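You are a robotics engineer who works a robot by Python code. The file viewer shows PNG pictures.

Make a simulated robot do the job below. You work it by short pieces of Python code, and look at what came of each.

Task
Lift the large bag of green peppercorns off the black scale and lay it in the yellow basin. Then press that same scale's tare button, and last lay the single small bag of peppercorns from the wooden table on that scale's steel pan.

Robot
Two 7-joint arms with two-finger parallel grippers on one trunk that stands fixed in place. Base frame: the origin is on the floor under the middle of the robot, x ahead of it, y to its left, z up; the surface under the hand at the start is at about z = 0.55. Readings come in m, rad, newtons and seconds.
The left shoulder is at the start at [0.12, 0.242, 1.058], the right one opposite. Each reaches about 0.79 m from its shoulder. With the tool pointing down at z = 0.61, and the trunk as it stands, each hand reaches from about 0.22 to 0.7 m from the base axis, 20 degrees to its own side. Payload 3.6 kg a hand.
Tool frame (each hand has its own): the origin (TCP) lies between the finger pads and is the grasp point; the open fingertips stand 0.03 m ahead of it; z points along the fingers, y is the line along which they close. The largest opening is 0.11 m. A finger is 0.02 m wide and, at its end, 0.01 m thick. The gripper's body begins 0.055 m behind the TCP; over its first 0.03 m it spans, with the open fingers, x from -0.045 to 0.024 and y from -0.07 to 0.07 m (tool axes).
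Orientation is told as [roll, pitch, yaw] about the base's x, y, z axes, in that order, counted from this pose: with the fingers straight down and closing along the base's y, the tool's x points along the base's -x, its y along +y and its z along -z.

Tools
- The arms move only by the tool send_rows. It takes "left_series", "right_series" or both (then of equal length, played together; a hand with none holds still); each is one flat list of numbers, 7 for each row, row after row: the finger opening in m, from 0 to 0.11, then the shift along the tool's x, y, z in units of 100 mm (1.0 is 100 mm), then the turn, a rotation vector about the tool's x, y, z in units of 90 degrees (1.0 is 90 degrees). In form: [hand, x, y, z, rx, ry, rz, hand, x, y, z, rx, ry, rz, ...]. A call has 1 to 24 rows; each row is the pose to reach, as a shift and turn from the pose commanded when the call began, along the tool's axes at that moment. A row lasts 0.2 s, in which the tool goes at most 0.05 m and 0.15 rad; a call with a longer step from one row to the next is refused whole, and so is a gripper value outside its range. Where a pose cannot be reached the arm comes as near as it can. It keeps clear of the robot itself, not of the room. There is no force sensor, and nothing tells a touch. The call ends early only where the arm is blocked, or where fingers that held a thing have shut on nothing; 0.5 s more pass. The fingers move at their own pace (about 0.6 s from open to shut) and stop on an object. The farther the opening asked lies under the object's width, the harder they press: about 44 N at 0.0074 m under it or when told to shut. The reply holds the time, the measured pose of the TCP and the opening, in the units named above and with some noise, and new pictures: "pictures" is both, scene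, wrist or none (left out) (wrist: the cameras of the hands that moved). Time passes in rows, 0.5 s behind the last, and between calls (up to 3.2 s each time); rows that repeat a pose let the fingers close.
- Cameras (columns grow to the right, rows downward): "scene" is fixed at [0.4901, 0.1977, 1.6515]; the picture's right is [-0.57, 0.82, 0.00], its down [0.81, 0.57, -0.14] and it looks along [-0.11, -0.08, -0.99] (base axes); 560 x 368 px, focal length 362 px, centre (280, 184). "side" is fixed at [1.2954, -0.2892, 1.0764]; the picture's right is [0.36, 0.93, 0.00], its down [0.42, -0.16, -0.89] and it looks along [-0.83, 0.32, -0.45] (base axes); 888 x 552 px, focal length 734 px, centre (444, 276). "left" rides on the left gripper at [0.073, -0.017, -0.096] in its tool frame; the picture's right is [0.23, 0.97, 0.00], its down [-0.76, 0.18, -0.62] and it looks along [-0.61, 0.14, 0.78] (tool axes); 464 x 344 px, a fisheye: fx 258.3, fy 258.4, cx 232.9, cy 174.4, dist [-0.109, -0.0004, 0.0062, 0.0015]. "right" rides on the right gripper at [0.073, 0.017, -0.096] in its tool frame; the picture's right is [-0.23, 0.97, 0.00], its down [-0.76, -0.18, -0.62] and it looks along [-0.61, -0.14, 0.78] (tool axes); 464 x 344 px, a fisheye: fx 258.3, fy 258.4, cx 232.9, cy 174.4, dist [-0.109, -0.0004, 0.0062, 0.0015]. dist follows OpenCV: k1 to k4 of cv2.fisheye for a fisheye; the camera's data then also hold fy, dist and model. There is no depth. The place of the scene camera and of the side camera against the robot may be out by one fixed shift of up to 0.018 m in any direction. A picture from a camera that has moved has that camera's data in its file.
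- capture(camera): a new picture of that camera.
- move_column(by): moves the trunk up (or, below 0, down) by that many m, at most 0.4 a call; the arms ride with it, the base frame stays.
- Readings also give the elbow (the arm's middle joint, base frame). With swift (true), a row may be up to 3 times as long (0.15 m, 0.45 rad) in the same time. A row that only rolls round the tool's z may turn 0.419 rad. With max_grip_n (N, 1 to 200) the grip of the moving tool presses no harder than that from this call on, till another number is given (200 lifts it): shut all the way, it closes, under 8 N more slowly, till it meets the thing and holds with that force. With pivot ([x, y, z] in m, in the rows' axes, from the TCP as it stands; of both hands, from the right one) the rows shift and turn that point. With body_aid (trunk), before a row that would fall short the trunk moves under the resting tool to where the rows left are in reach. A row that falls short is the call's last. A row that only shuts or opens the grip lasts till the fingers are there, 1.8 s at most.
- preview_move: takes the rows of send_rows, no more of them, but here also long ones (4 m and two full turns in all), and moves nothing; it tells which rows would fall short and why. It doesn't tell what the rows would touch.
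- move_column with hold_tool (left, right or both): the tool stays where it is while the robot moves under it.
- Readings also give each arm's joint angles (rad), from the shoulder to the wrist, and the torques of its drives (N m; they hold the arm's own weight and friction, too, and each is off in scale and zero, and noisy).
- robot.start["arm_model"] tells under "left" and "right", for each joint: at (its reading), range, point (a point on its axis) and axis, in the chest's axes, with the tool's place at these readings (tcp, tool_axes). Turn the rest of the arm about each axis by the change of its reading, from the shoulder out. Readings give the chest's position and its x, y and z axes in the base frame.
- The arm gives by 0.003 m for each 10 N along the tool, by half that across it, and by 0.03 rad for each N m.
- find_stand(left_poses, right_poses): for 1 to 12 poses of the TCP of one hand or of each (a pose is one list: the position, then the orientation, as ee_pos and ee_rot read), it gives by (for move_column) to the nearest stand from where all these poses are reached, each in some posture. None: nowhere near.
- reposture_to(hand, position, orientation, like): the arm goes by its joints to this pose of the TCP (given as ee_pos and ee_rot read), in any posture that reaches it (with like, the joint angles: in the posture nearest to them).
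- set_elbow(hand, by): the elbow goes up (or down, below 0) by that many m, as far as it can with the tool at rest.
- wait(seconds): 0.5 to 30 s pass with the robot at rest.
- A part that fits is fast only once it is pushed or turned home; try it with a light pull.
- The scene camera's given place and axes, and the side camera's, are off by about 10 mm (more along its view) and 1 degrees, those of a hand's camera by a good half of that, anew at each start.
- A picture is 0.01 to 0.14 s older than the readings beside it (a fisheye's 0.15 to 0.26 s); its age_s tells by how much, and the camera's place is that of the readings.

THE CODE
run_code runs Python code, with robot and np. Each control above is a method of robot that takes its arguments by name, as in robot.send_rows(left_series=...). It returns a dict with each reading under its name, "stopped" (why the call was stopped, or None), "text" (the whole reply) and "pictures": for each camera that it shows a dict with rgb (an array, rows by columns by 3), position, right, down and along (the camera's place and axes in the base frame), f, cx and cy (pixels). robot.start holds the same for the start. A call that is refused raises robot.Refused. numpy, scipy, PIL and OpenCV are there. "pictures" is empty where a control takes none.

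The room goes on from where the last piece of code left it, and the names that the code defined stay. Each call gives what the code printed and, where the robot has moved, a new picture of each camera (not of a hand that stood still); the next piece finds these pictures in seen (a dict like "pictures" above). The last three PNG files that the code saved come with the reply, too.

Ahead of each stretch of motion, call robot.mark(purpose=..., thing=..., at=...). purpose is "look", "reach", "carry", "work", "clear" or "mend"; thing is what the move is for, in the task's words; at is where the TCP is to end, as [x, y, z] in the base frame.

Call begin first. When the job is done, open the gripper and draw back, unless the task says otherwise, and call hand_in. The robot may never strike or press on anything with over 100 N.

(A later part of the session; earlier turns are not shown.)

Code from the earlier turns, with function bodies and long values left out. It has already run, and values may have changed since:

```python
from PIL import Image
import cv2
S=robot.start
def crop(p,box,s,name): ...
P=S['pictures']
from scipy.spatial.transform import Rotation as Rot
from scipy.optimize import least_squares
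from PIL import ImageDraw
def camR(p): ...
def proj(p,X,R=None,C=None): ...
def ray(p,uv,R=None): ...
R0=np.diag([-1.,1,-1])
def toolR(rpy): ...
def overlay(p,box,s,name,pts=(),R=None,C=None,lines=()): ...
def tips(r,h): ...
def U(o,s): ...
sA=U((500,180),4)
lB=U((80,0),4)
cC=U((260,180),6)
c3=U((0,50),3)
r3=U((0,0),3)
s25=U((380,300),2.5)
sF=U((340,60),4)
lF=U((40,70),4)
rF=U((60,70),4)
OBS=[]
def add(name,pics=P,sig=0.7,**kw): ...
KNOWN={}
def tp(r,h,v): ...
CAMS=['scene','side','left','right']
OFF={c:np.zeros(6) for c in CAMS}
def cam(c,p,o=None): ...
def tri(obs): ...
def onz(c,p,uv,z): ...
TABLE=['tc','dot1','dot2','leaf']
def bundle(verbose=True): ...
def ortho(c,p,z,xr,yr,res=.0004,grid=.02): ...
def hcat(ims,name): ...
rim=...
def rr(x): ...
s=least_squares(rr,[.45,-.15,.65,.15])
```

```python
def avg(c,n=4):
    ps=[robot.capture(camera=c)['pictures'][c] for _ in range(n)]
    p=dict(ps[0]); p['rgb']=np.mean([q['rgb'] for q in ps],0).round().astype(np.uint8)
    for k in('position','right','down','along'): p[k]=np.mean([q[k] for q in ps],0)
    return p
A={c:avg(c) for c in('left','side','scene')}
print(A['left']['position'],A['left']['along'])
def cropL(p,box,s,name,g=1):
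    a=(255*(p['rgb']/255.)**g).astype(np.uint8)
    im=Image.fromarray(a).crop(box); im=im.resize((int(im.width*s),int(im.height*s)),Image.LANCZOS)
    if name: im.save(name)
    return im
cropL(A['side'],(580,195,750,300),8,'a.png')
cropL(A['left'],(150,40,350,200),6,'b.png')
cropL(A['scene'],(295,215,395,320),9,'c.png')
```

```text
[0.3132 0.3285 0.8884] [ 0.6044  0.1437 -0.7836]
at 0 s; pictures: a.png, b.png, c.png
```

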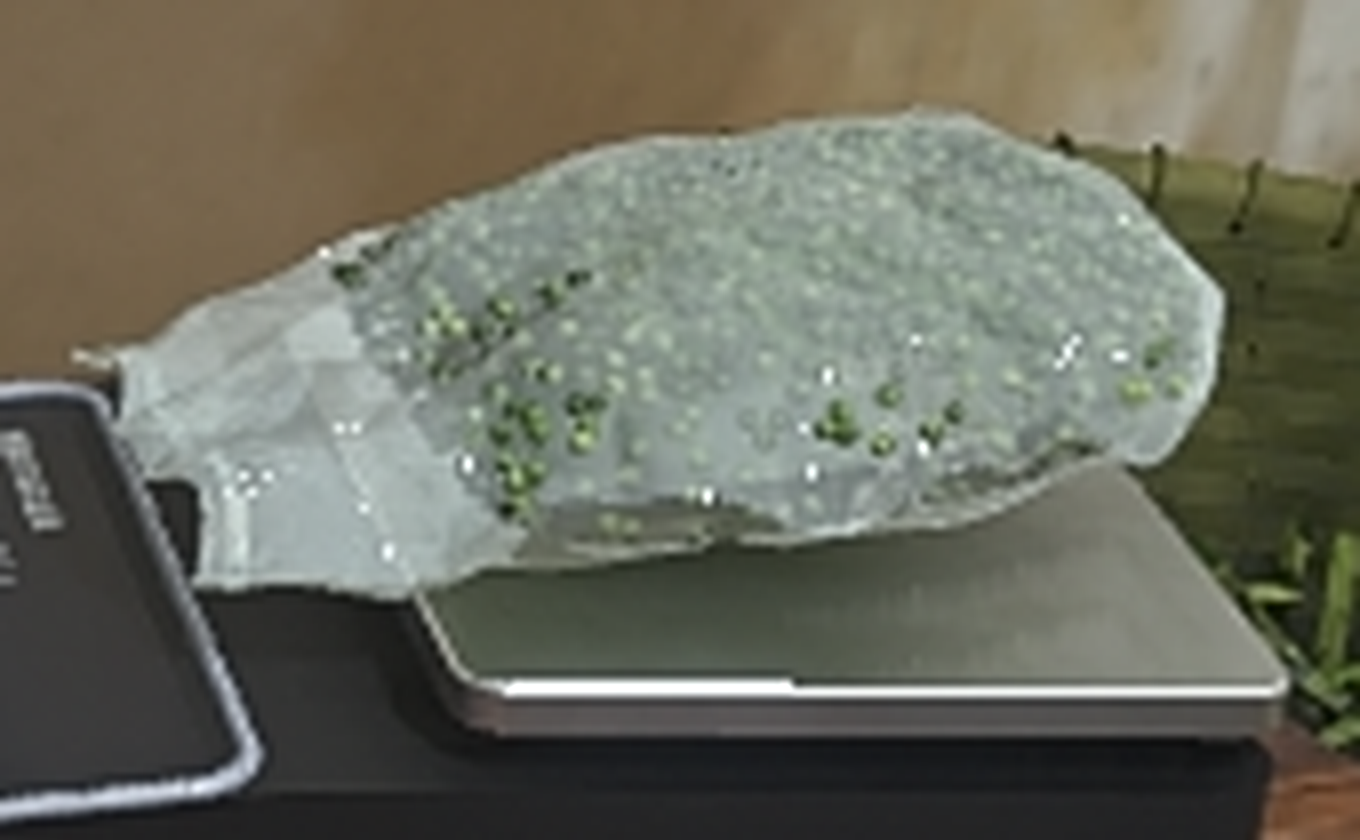

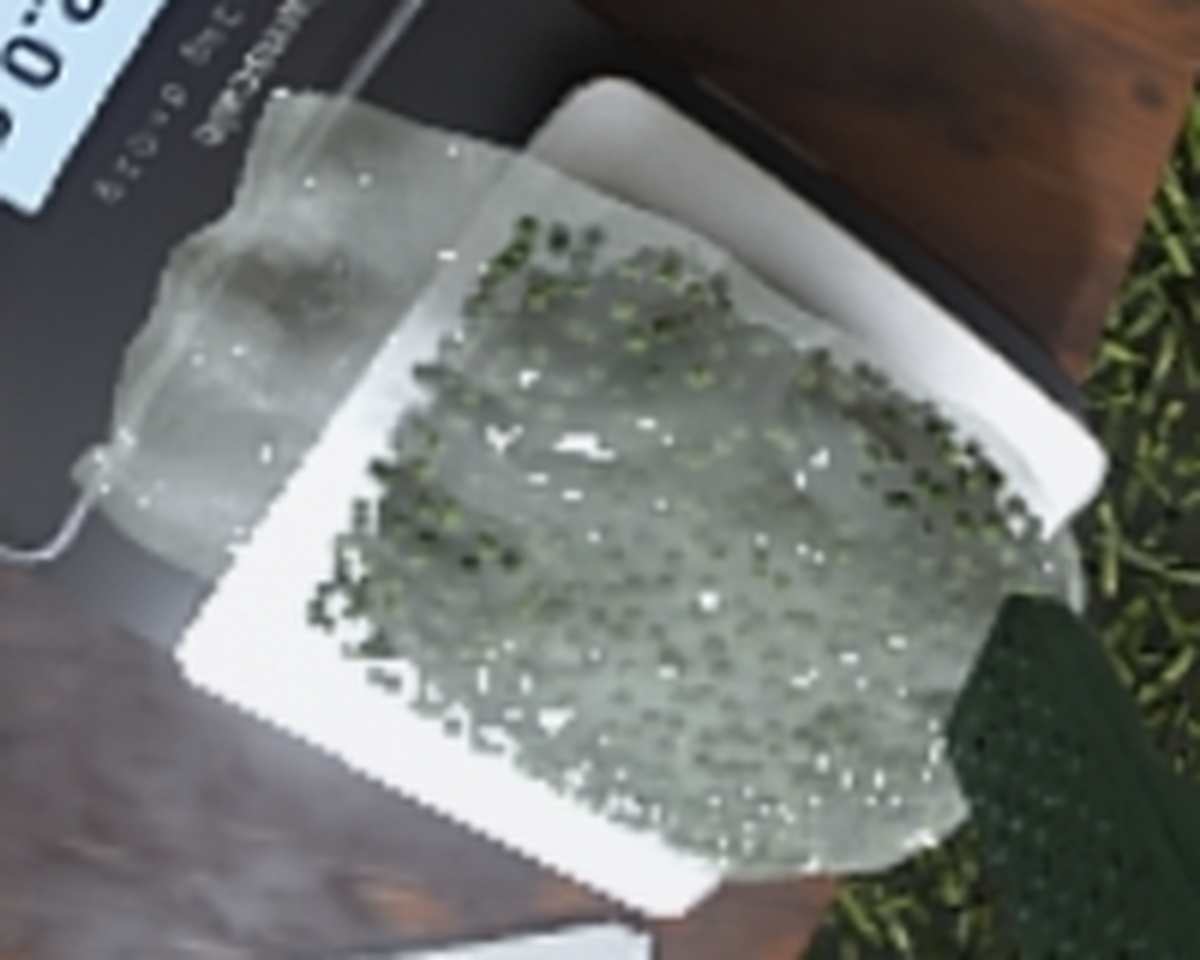

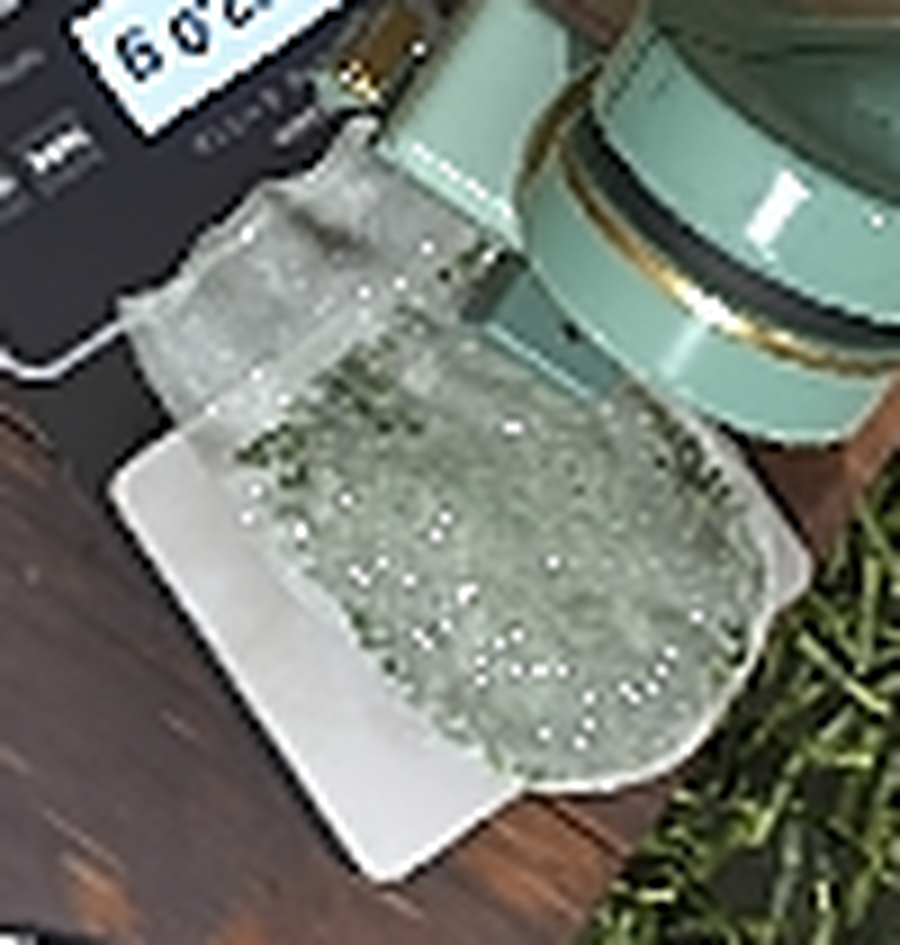

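```python
l6=U((150,40),6); c9=U((295,215),9); s8=U((580,195),8)
def dcurve(uv,L):
    L=np.array(L); best=1e9
    for a,b in zip(L[:-1],L[1:]):
        t=np.clip((uv-a)@(b-a)/((b-a)@(b-a)),0,1); best=min(best,np.linalg.norm(uv-a-t*(b-a)))
    return best
def isect(c1,uv,c2,L,zs=np.arange(.595,.67,.0005),PP=None):
    PP=PP or A
    Xs=[onz(c1,PP[c1],uv,z) for z in zs]; d=[dcurve(proj(PP[c2],x,*cam(c2,PP[c2]))[0],L) for x in Xs]
    i=np.argmin(d); return Xs[i],d[i]
farS=[s8(*p) for p in [(200,585),(330,593),(410,595),(480,572),(600,560),(720,540),(850,535),(950,520),(1050,485),(1110,460),(1160,462),(1205,390),(1222,300)]]
ax=np.array([.21,.978,0]); pe=np.array([.978,-.21,0])
for p in [(125,320),(160,400),(205,460),(260,540),(330,610),(380,680),(440,745),(520,790),(630,785),(690,755),(740,690)]:
    x,d=isect('scene',c9(*p),'side',farS); print('far',x.round(4),round(d,2),(x@ax).round(3),(x@pe).round(3))
nearL=[l6(*p) for p in [(275,92),(380,105),(520,150),(610,195),(690,232),(760,285),(850,335),(930,395),(1000,445),(1070,530),(1085,600)]]
for p in [(720,450),(760,510),(775,570)]:
    x,d=isect('scene',c9(*p),'left',nearL); print('near',x.round(4),round(d,2),(x@ax).round(3),(x@pe).round(3))
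for uv in nearL:
    print([( (lambda x:((x@ax).round(3).item(),(x@pe).round(3).item()))(onz('left',A['left'],uv,z))) for z in(.615,.625,.635)])
print(tri([('left',A['left'],l6(527,224)),('side',A['side'],s8(385,245))]))
print(tri([('left',A['left'],l6(512,556)),('side',A['side'],s8(578,280)),('scene',A['scene'],c9(412,425))]))
print(tri([('side',A['side'],s8(835,420)),('scene',A['scene'],c9(362,630))]))
for p in [(640,145),(740,130),(920,108)]:
    R,C=cam('side',A['side']); d=ray(A['side'],s8(*p),R)
    print([ (C+d*(x-C[0])/d[0]).round(3) for x in (.41,.425,.44)])
print('pan',[onz('left',A['left'],l6(*p),.604).round(3) for p in[(605,62),(1120,455),(670,925),(172,665)]])
```

```text
far [0.4739 0.2834 0.6085] 0.03 0.377 0.404
far [0.4876 0.3058 0.6095] 0.02 0.401 0.413
far [0.4945 0.3266 0.614 ] 0.12 0.423 0.415
far [0.5044 0.353  0.618 ] 0.11 0.451 0.419
far [0.5093 0.3817 0.618 ] 0.01 0.48 0.418
far [0.5175 0.4048 0.621 ] 0.03 0.505 0.421
far [0.5226 0.4281 0.629 ] 0.02 0.528 0.421
far [0.5195 0.4531 0.6345] 0.03 0.552 0.413
far [0.4996 0.4753 0.6465] 0.28 0.57 0.389
far [0.4823 0.4913 0.625 ] 0.03 0.582 0.369
far [0.4571 0.5021 0.595 ] 1.85 0.587 0.342
near [0.4041 0.4462 0.641 ] 0.03 0.521 0.302
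near [0.4124 0.4636 0.6475] 0.04 0.54 0.306
near [0.4245 0.4755 0.651 ] 0.0 0.554 0.315
[(0.381, 0.306), (0.381, 0.303), (0.381, 0.301)]
[(0.4, 0.301), (0.399, 0.299), (0.399, 0.296)]
[(0.427, 0.299), (0.425, 0.296), (0.424, 0.294)]
[(0.446, 0.3), (0.444, 0.297), (0.441, 0.295)]
[(0.462, 0.299), (0.46, 0.297), (0.457, 0.295)]
[(0.48, 0.303), (0.476, 0.301), (0.473, 0.298)]
[(0.501, 0.304), (0.497, 0.301), (0.493, 0.299)]
[(0.522, 0.307), (0.518, 0.304), (0.513, 0.302)]
[(0.542, 0.309), (0.537, 0.306), (0.531, 0.304)]
[(0.569, 0.318), (0.562, 0.315), (0.556, 0.312)]
[(0.583, 0.331), (0.576, 0.327), (0.569, 0.324)]
[0.39343587 0.36145626 0.63210843]
[0.45070496 0.36809139 0.64642326]
[0.50718206 0.38729634 0.63914676]
[array([0.41 , 0.411, 0.653]), array([0.425, 0.399, 0.66 ]), array([0.44 , 0.387, 0.667])]
[array([0.41 , 0.434, 0.653]), array([0.425, 0.422, 0.66 ]), array([0.44 , 0.409, 0.667])]
[array([0.41 , 0.476, 0.652]), array([0.425, 0.463, 0.659]), array([0.44 , 0.45 , 0.666])]
pan [array([0.362, 0.366, 0.604]), array([0.413, 0.5  , 0.604]), array([0.57 , 0.44 , 0.604]), array([0.518, 0.306, 0.604])]
at 0 s; pictures: none, as the robot has not moved
```

```python
d2r=np.deg2rad
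def fs(**k):
    try: r=robot.find_stand(**k); return r['text']
    except robot.Refused as e: return 'REF '+str(e)
for n,p in [('bag78',[.46,.425,.64,0,0,d2r(78)]),('bag-102',[.46,.425,.64,0,0,d2r(-102)]),
  ('basin0',[.44,-.165,.60,0,0,0]),('basin-102',[.44,-.165,.60,0,0,d2r(-102)]),('basin78',[.44,-.165,.60,0,0,d2r(78)]),
  ('tare',[.441,.238,.612,0,0,d2r(-21)]),
  ('small57',[.812,.107,.585,0,0,d2r(57)]),('small-123',[.812,.107,.585,0,0,d2r(-123)])]:
    print(n,'L:',fs(left_poses=[p])); print(n,'R:',fs(right_poses=[p]))
```

```text
bag78 L: by: 0.0
bag78 R: by: None
bag-102 L: by: 0.0
bag-102 R: by: None
basin0 L: by: -0.1
basin0 R: by: 0.0
basin-102 L: by: -0.1
basin-102 R: by: 0.0
basin78 L: by: -0.1
basin78 R: by: 0.0
tare L: by: 0.0
tare R: by: None
small57 L: by: None
small57 R: by: None
small-123 L: by: None
small-123 R: by: None
at 0 s; pictures: scene, side
```

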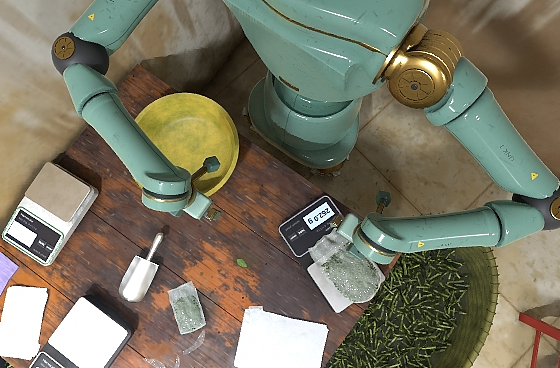

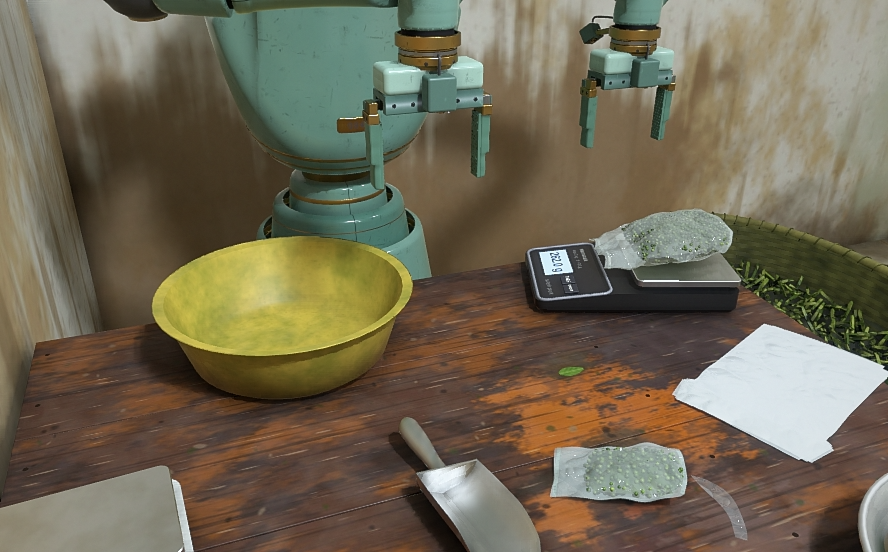

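```python
def Rz(deg): return Rot.from_euler('z',deg,degrees=True).as_matrix()
def TR(yaw,ty=0,tx=0):
    # yaw, then lean about the tool's y (ty>0: fingers toward tool -x, away from camera), then about tool x
    return Rz(yaw)@R0@Rot.from_euler('y',-ty,degrees=True).as_matrix()@Rot.from_euler('x',tx,degrees=True).as_matrix()
def rpy(T): return Rot.from_matrix(T@R0.T).as_euler('xyz')
def pose(p,T): return list(map(float,p))+list(map(float,rpy(T)))
print(TR(56,30)[:,2],TR(56,0,20)[:,2])
for ty in(10,20,30,40,50):
    T=TR(56,ty); p=np.array([.814,.107,.56])-.025*T[:,2]
    T2=TR(68,ty); p2=np.array([.466,.403,.613])-.025*T2[:,2]
    print(ty,'R',fs(right_poses=[pose(p,T)]),fs(right_poses=[pose(p2,T2)]),'L',[fs(left_poses=[pose(np.array([.814,.107,.56])-.025*TR(56,ty,tx)[:,2],TR(56,ty,tx))]) for tx in(0,5,10,20)])
```

```text
[ 0.27959645  0.41451879 -0.8660254 ] [ 0.28354755 -0.19125524 -0.93969262]
10 R by: None by: None L ['by: None', 'by: None', 'by: None', 'by: None']
20 R by: None by: None L ['by: None', 'by: None', 'by: None', 'by: None']
30 R by: None by: None L ['by: None', 'by: None', 'by: None', 'by: None']
40 R by: None by: None L ['by: None', 'by: None', 'by: None', 'by: None']
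50 R by: None by: None L ['by: None', 'by: None', 'by: None', 'by: None']
at 0 s; pictures: scene, side
```

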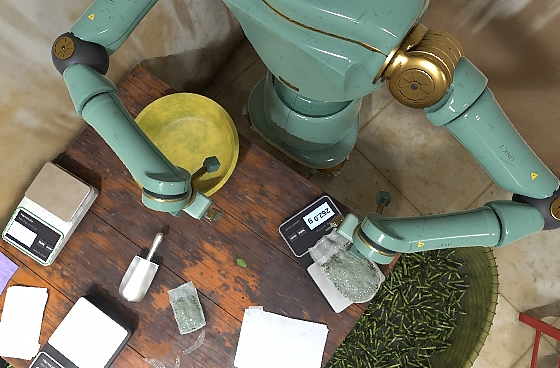

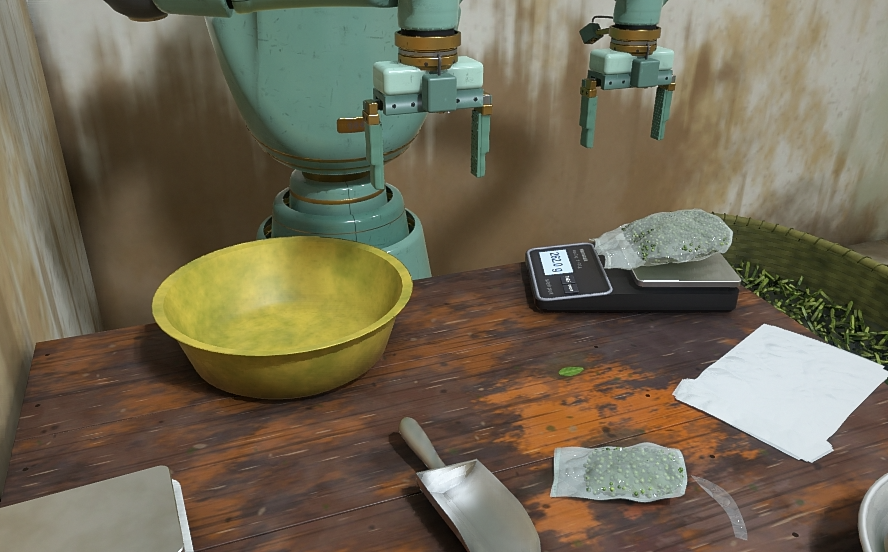

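```python
import time
def maxx(T,y,z,h='left',lo=.5,hi=1.0):
    b=None
    for _ in range(7):
        m=(lo+hi)/2; r=robot.find_stand(**{h+'_poses':[pose([m,y,z],T)]})
        if r['by'] is None or r['by']=='None': hi=m
        else: lo=m;b=r['by']
    return lo,b
t=time.time()
for ty in(0,20,30,45,60):
    print(ty,maxx(TR(0,ty),.242,.58),maxx(TR(-12,ty),.107,.58),time.time()-t)
```

```text
0 (0.70703125, -0.1) (0.6875, -0.1) 1.5037195682525635
20 (0.765625, -0.1) (0.75, -0.1) 3.1935160160064697
30 (0.79296875, -0.1) (0.77734375, -0.1) 4.779360771179199
45 (0.81640625, -0.1) (0.8046875, -0.1) 6.3728742599487305
60 (0.828125, -0.1) (0.8125, -0.1) 7.971595764160156
at 0 s; pictures: scene, side
```

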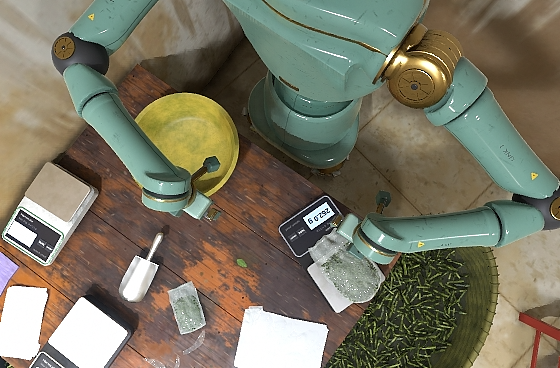

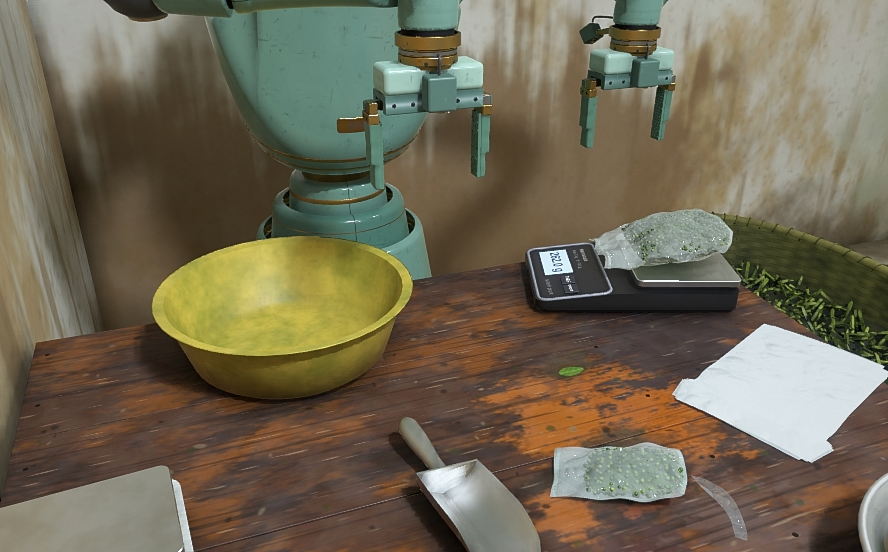

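```python
AM=S['arm_model']
def chest(r): return np.array(r['chest position']),np.array(r['chest axes']).T
def fk(h,q,ch):
    m=AM[h]; R=np.eye(3); t=np.zeros(3); pts=[]
    for i in range(7):
        p=np.array(m['point'][i]); a=np.array(m['axis'][i]); a=a/np.linalg.norm(a)
        pts.append(R@p+t); Ri=cv2.Rodrigues(a*(q[i]-m['at'][i]))[0]
        t=t+R@(p-Ri@p); R=R@Ri
    c,Rc=ch
    return c+Rc@(R@np.array(m['tcp'])+t), Rc@R@np.array(m['tool_axes']).T, np.array([c+Rc@p for p in pts])
for h in('left','right'): print([np.round(a,3) for a in fk(h,S[h+'_joint angles'],chest(S))])
for e in(.035,.1,.2,.3,.4,.5,.7,2.5):
    q=list(S['left_joint angles']); q[3]=e; pts=fk('left',q,chest(S))[2]; print(e,np.linalg.norm(pts[5]-pts[1]))
CMD={h:(np.array(S[h+'_ee_pos']),toolR(S[h+'_ee_rot'])) for h in('left','right')}
def rows(h,L):
    p0,T0=CMD[h]; out=[]
    for p,T,g in L:
        out+=[float(g)]+list(map(float,T0.T@(np.array(p)-p0)*10))+list(map(float,Rot.from_matrix(T0.T@T).as_rotvec()/(np.pi/2)))
    return out
def prev(**k):
    try: return robot.preview_move(**{h+'_series':rows(h,L) for h,L in k.items()})['text']
    except robot.Refused as e: return 'REF '+str(e)
for x in(.70,.72,.74,.76,.78): print(x,prev(left=[([x,.242,.58],TR(0),.11)]))
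print('corner',[onz('side',P['side'],uv,z).round(3) for uv,z in[((100,330),.1),((100,330),.15),((30,0),.9),((30,0),.88)]])
print('wallfoot',[onz('scene',P['scene'],uv,0).round(3) for uv in[(208,85),(232,52),(245,35)]])
cropL(A['scene'],(60,0,300,160),5,'a.png',.6)
```

```text
[array([0.387, 0.345, 0.795]), array([[-1.   , -0.001,  0.   ],
       [-0.   ,  1.   ,  0.001],
       [-0.   ,  0.001, -1.   ]]), array([[0.121, 0.173, 1.059],
       [0.121, 0.241, 1.059],
       [0.129, 0.332, 1.042],
       [0.176, 0.543, 0.998],
       [0.258, 0.492, 0.989],
       [0.386, 0.344, 0.985],
       [0.386, 0.344, 0.93 ]])]
[array([ 0.528, -0.009,  0.823]), array([[-1.   ,  0.   , -0.001],
       [ 0.   ,  1.   ,  0.   ],
       [ 0.001,  0.   , -1.   ]]), array([[ 0.121, -0.175,  1.059],
       [ 0.121, -0.243,  1.059],
       [ 0.212, -0.263,  1.045],
       [ 0.429, -0.281,  1.015],
       [ 0.48 , -0.199,  1.012],
       [ 0.528, -0.009,  1.014],
       [ 0.528, -0.009,  0.959]])]
0.035 0.6010264871443146
0.1 0.6022602799120693
0.2 0.6029180972246131
0.3 0.6020713320658765
0.4 0.5997221210892254
0.5 0.5958763734020388
0.7 0.5837376726315744
2.5 0.2455418426011469
0.7 left hand would fall short: row 1 (row 1: the arm is stretched; short by 0.047 m and 0.0 rad; the last pose is in reach with the trunk moved by -0.15 m; with body_aid the robot looks for a place from which the rows are in reach)
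0.72 left hand would fall short: row 1 (row 1: the arm is stretched; short by 0.066 m and 0.0 rad; the last pose is in reach with the trunk moved by -0.15 m; with body_aid the robot looks for a place from which the rows are in reach)
0.74 left hand would fall short: row 1 (row 1: the arm is stretched; short by 0.085 m and 0.0 rad; the last pose is in reach with the trunk moved by -0.1 m; with body_aid the robot looks for a place from which the rows are in reach)
0.76 left hand would fall short: row 1 (row 1: the arm is stretched; short by 0.103 m and 0.0 rad; the last pose is in reach with the trunk moved by -0.15 m; with body_aid the robot looks for a place from which the rows are in reach)
0.78 left hand would fall short: row 1 (row 1: the arm is stretched; short by 0.122 m and 0.0 rad; no clear posture reaches the last pose from here; with body_aid the robot looks for a place from which the rows are in reach)
corner [array([-0.569, -0.525,  0.1  ]), array([-0.472, -0.512,  0.15 ]), array([-0.59 , -0.513,  0.9  ]), array([-0.82 , -0.543,  0.88 ])]
wallfoot [array([ 0.103, -0.493,  0.   ]), array([-0.097, -0.499,  0.   ]), array([-0.204, -0.499,  0.   ])]
at 0 s; pictures: scene, side, a.png
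```

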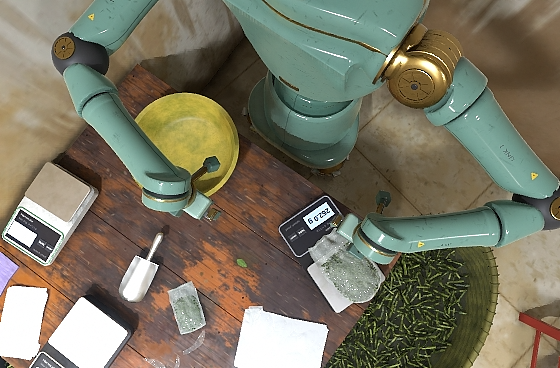

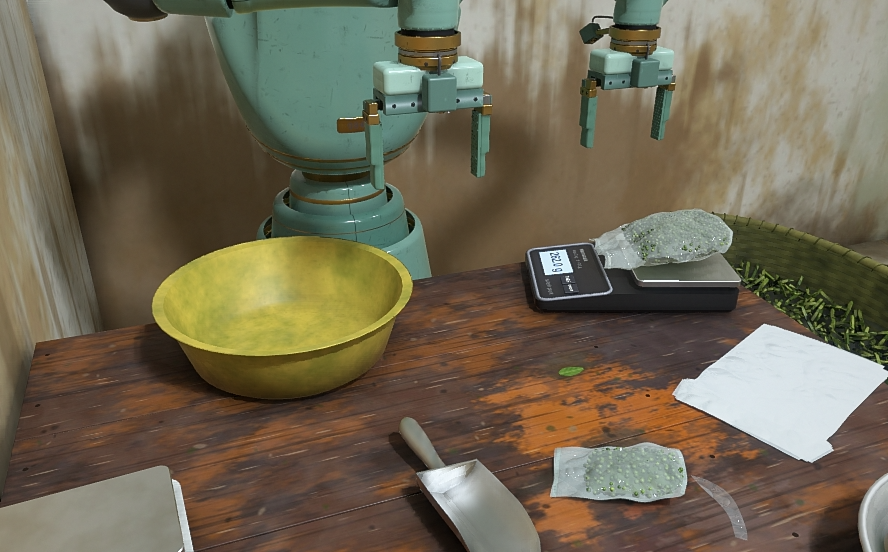

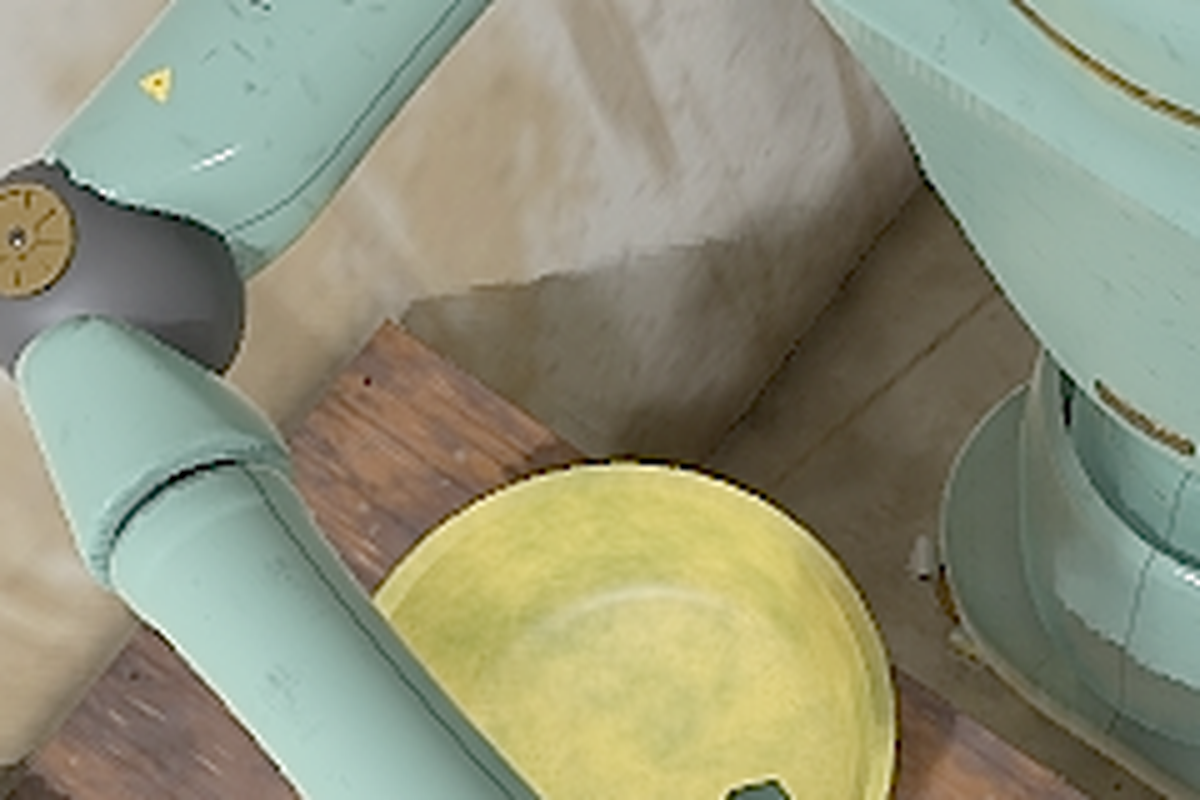

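```python
from scipy.spatial.transform import Slerp
from scipy.ndimage import gaussian_filter1d
def path(h,W,g,vmax=.04,wmax=.135,blend=.0,n=None,start=None,ease=(.25,.3)):
    """W: list of (p,T); corners rounded by 'blend' (share of the way); g: opening or (g0,g1,s0,s1)"""
    W=[start or CMD[h]]+list(W); Ps=np.array([w[0] for w in W],float); Rs=Rot.from_matrix(np.array([w[1] for w in W]))
    c=np.array([max(np.linalg.norm(Ps[i+1]-Ps[i])/vmax,(Rs[i].inv()*Rs[i+1]).magnitude()/wmax,1e-3) for i in range(len(W)-1)])
    k=np.r_[0,np.cumsum(c)]/c.sum(); N=400; s=np.linspace(0,1,N+1); k[-1]=1
    D=np.stack([np.interp(s,k,Ps[:,i]) for i in range(3)],1); Q=Slerp(k,Rs)(s).as_quat()
    for i in range(1,N+1):
        if Q[i]@Q[i-1]<0: Q[i]*=-1
    Z=np.c_[D,Q]
    if blend:
        E=np.r_[2*Z[0]-Z[:0:-1],Z,2*Z[-1]-Z[-2::-1]]; Z=gaussian_filter1d(E,blend*N,axis=0)[N:2*N+1]
    v=np.minimum(1,np.minimum(s/ease[0],(1-s)/ease[1])); u=np.r_[0,np.cumsum((v[1:]+v[:-1])/2)]; m=u[-1]/N; u/=u[-1]
    n=n or max(2,int(np.ceil(c.sum()/m))); out=[]
    for j in range(1,n+1):
        a=np.interp(j/n,s,u); z=np.array([np.interp(a,s,Z[:,i]) for i in range(7)])
        gg=g if np.isscalar(g) else float(np.interp(j/n,g[2:],g[:2]))
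        out.append((z[:3],Rot.from_quat(z[3:]).as_matrix(),gg))
    return out
LAST=S
def show(r):
    print('stopped',r['stopped'],'t',r['time'],'chest',r['chest position'],r['chest axes'][0])
    for h in('left','right'):
        print(h,r[h+'_ee_pos'],np.round(np.rad2deg(r[h+'_ee_rot']),1),'grip',r[h+'_grip_width'],'err',(np.array(r[h+'_ee_pos'])-CMD[h][0]).round(4),'elbow',r[h+'_elbow'],'\n   q',r[h+'_joint angles'],'tau',r[h+'_joint torques'])
def go(left=None,right=None,**kw):
    global LAST
    k={h:L for h,L in(('left',left),('right',right)) if L}
    r=robot.send_rows(**{h+'_series':rows(h,L) for h,L in k.items()},**kw)
    for h,L in k.items():
        CMD[h]=(np.array(L[-1][0]),L[-1][1]) if not r['stopped'] else (np.array(r[h+'_ee_pos']),toolR(r[h+'_ee_rot']))
    LAST=r; show(r)
    if r['stopped']: print(r['text'])
    return r
Tg=TR(-102,18); ez=np.array([0,0,1.])
cb=.508*ax+.360*pe+.632*ez   # middle of the filled part
pg=cb-.010*Tg[:,2]; ppre=pg-.062*Tg[:,2]
print(cb,pg,ppre,'tip z',(pg+.03*Tg[:,2])[2],(ppre+.03*Tg[:,2])[2])
L1=path('left',[(ppre-.03*Tg[:,2],TR(-94,16)),(ppre,Tg)],.11,blend=.08); print(len(L1),prev(left=L1))
Tb=TR(-75,18)
print(prev(left=L1[::3]+[(pg,Tg,.11),(pg+.08*ez,Tg,.11),([.46,.15,.74],TR(-90,18),.11),([.43,-.13,.73],Tb,.11),([.43,-.13,.595],Tb,.11),([.44,-.16,.59],Tb,.11)]))
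print(prev(right=path('right',[([.68,-.22,.85],TR(0))],.11)))
```

```text
[0.45876  0.421224 0.632   ] [0.45940248 0.42424664 0.64151057] [0.46338587 0.44298702 0.70047607] tip z 0.612978869674097 0.6719443736843965
19 every row is in reach
left hand would fall short: row 11, 12, 13 (row 11: the arm would meet the other arm; short by 0.15 m and 0.14 rad; another posture of the arm reaches the last pose; with body_aid the robot looks for a place from which the rows are in reach)
every row is in reach
at 0 s; pictures: scene, side
```

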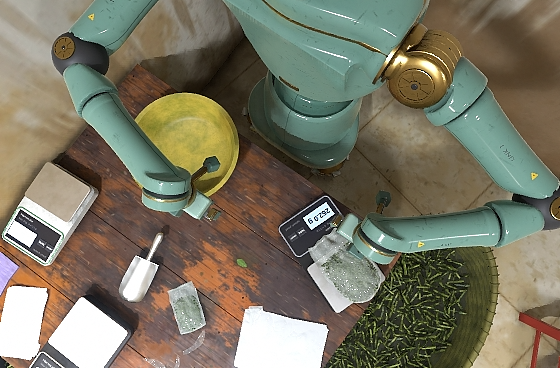

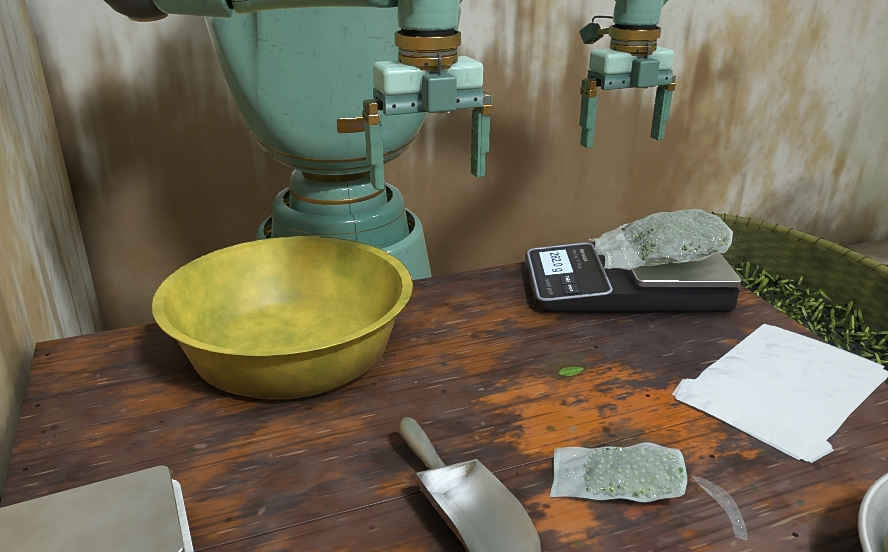

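```python
for ty in(10,18,25):
  for yb in(-102,-75,-55):
    Tb=TR(yb,ty)
    LL=L1[::3]+[(pg,Tg,.11),(pg+.08*ez,Tg,.11),([.46,.15,.74],TR(-90,ty),.11),([.43,-.13,.73],Tb,.11),([.43,-.13,.595],Tb,.11),([.44,-.16,.59],Tb,.11)]
    print(ty,yb,prev(left=LL,right=[([.68,-.22,.85],TR(0),.11)]*len(LL)))
```

```text
10 -102 every row is in reach
10 -75 every row is in reach
10 -55 every row is in reach
18 -102 every row is in reach
18 -75 every row is in reach
18 -55 every row is in reach
25 -102 every row is in reach
25 -75 every row is in reach
25 -55 every row is in reach
at 0 s; pictures: scene, side
```

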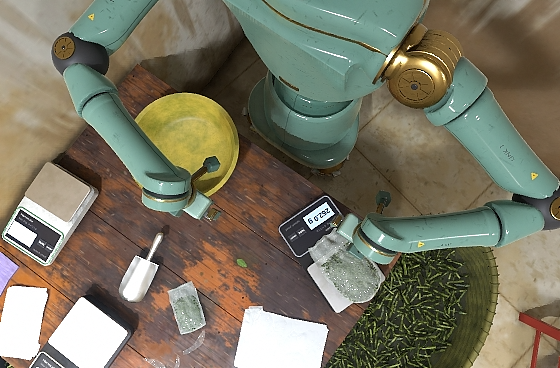

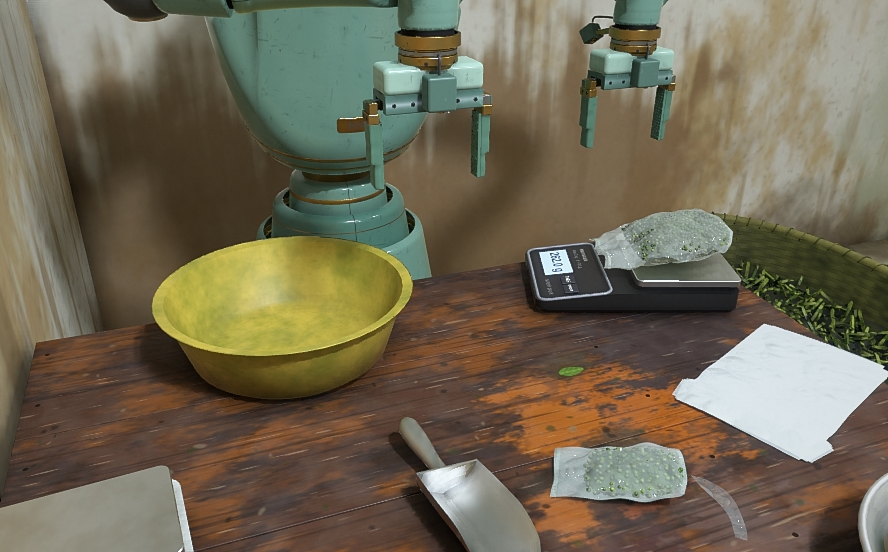

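```python
Tg=TR(-102,10)
pg=cb-.010*Tg[:,2]; ppre=pg-.065*Tg[:,2]
L1=path('left',[(ppre-.025*Tg[:,2],TR(-94,9)),(ppre,Tg)],.11,blend=.08,wmax=.145); print(len(L1))
robot.mark(purpose='reach',thing='large bag of green peppercorns',at=pg.tolist())
r=go(left=L1)
```

```text
18
stopped None t 4.6 chest [0.1024, -0.0009, 1.0638] [0.96, -0.0001, -0.28]
left [0.462, 0.4356, 0.7033] [  -0.2  -10.1 -101.9] grip 0.1099 err [ 0.0005  0.0016 -0.0026] elbow [0.1878, 0.5231, 0.9379] 
   q [0.616, 1.164, -0.529, 1.665, 1.88, -1.733, -0.979] tau [7.47, 12.16, 7.68, 2.65, 0.28, 0.06, 0.08]
right [0.5283, -0.008, 0.8216] [0.  0.  0.1] grip 0.1098 err [ 0.0002 -0.0005 -0.0002] elbow [0.4303, -0.2803, 1.0135] 
   q [1.71, 0.216, -1.527, 1.539, 2.053, -1.923, 1.941] tau [15.98, -1.23, 3.98, 0.59, 0.1, -0.09, -0.27]
at 5 s; pictures: scene, left, side
```

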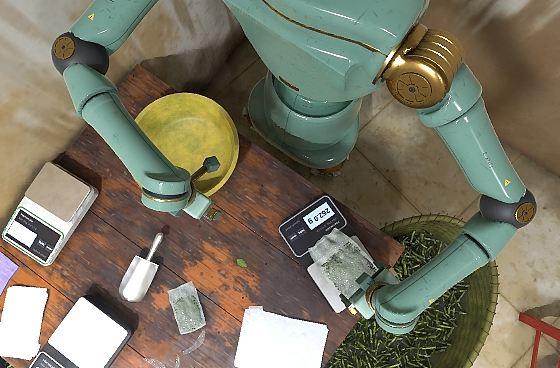

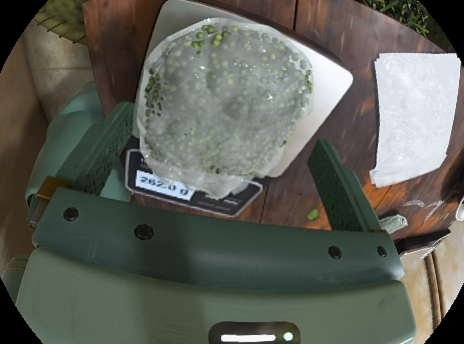

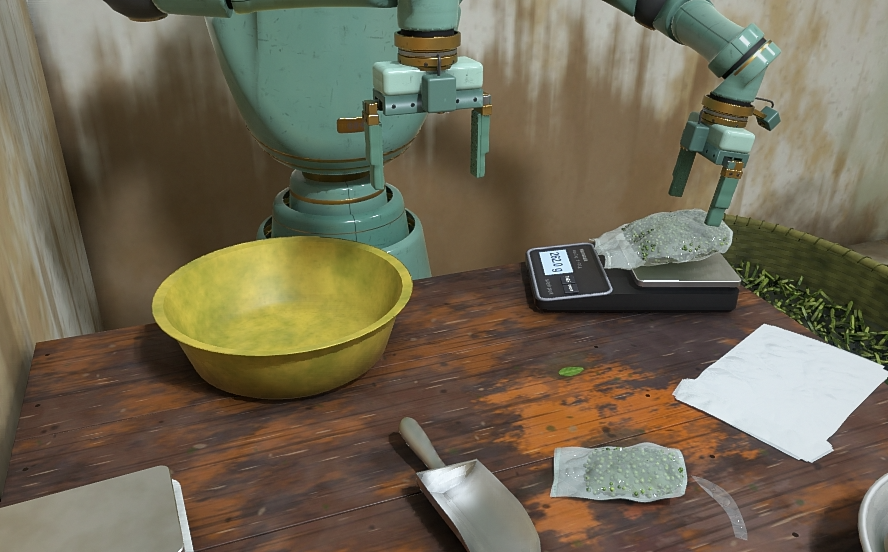

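```python
B={c:avg(c,2) for c in('left','side','scene')}
rB=robot.capture(camera='left'); print(rB['text'])
cropL(B['left'],(100,0,370,230),5,'a.png')
hcat([ortho('left',B['left'],.63,(.36,.58),(.28,.52)),ortho('left',A['left'],.63,(.36,.58),(.28,.52))],'b.png')
hcat([cropL(B['scene'],(295,215,395,320),7,None),cropL(B['side'],(650,150,750,270),7,None)],'c.png')
```

```text
taken
at 5 s; pictures: a.png, b.png, c.png
```

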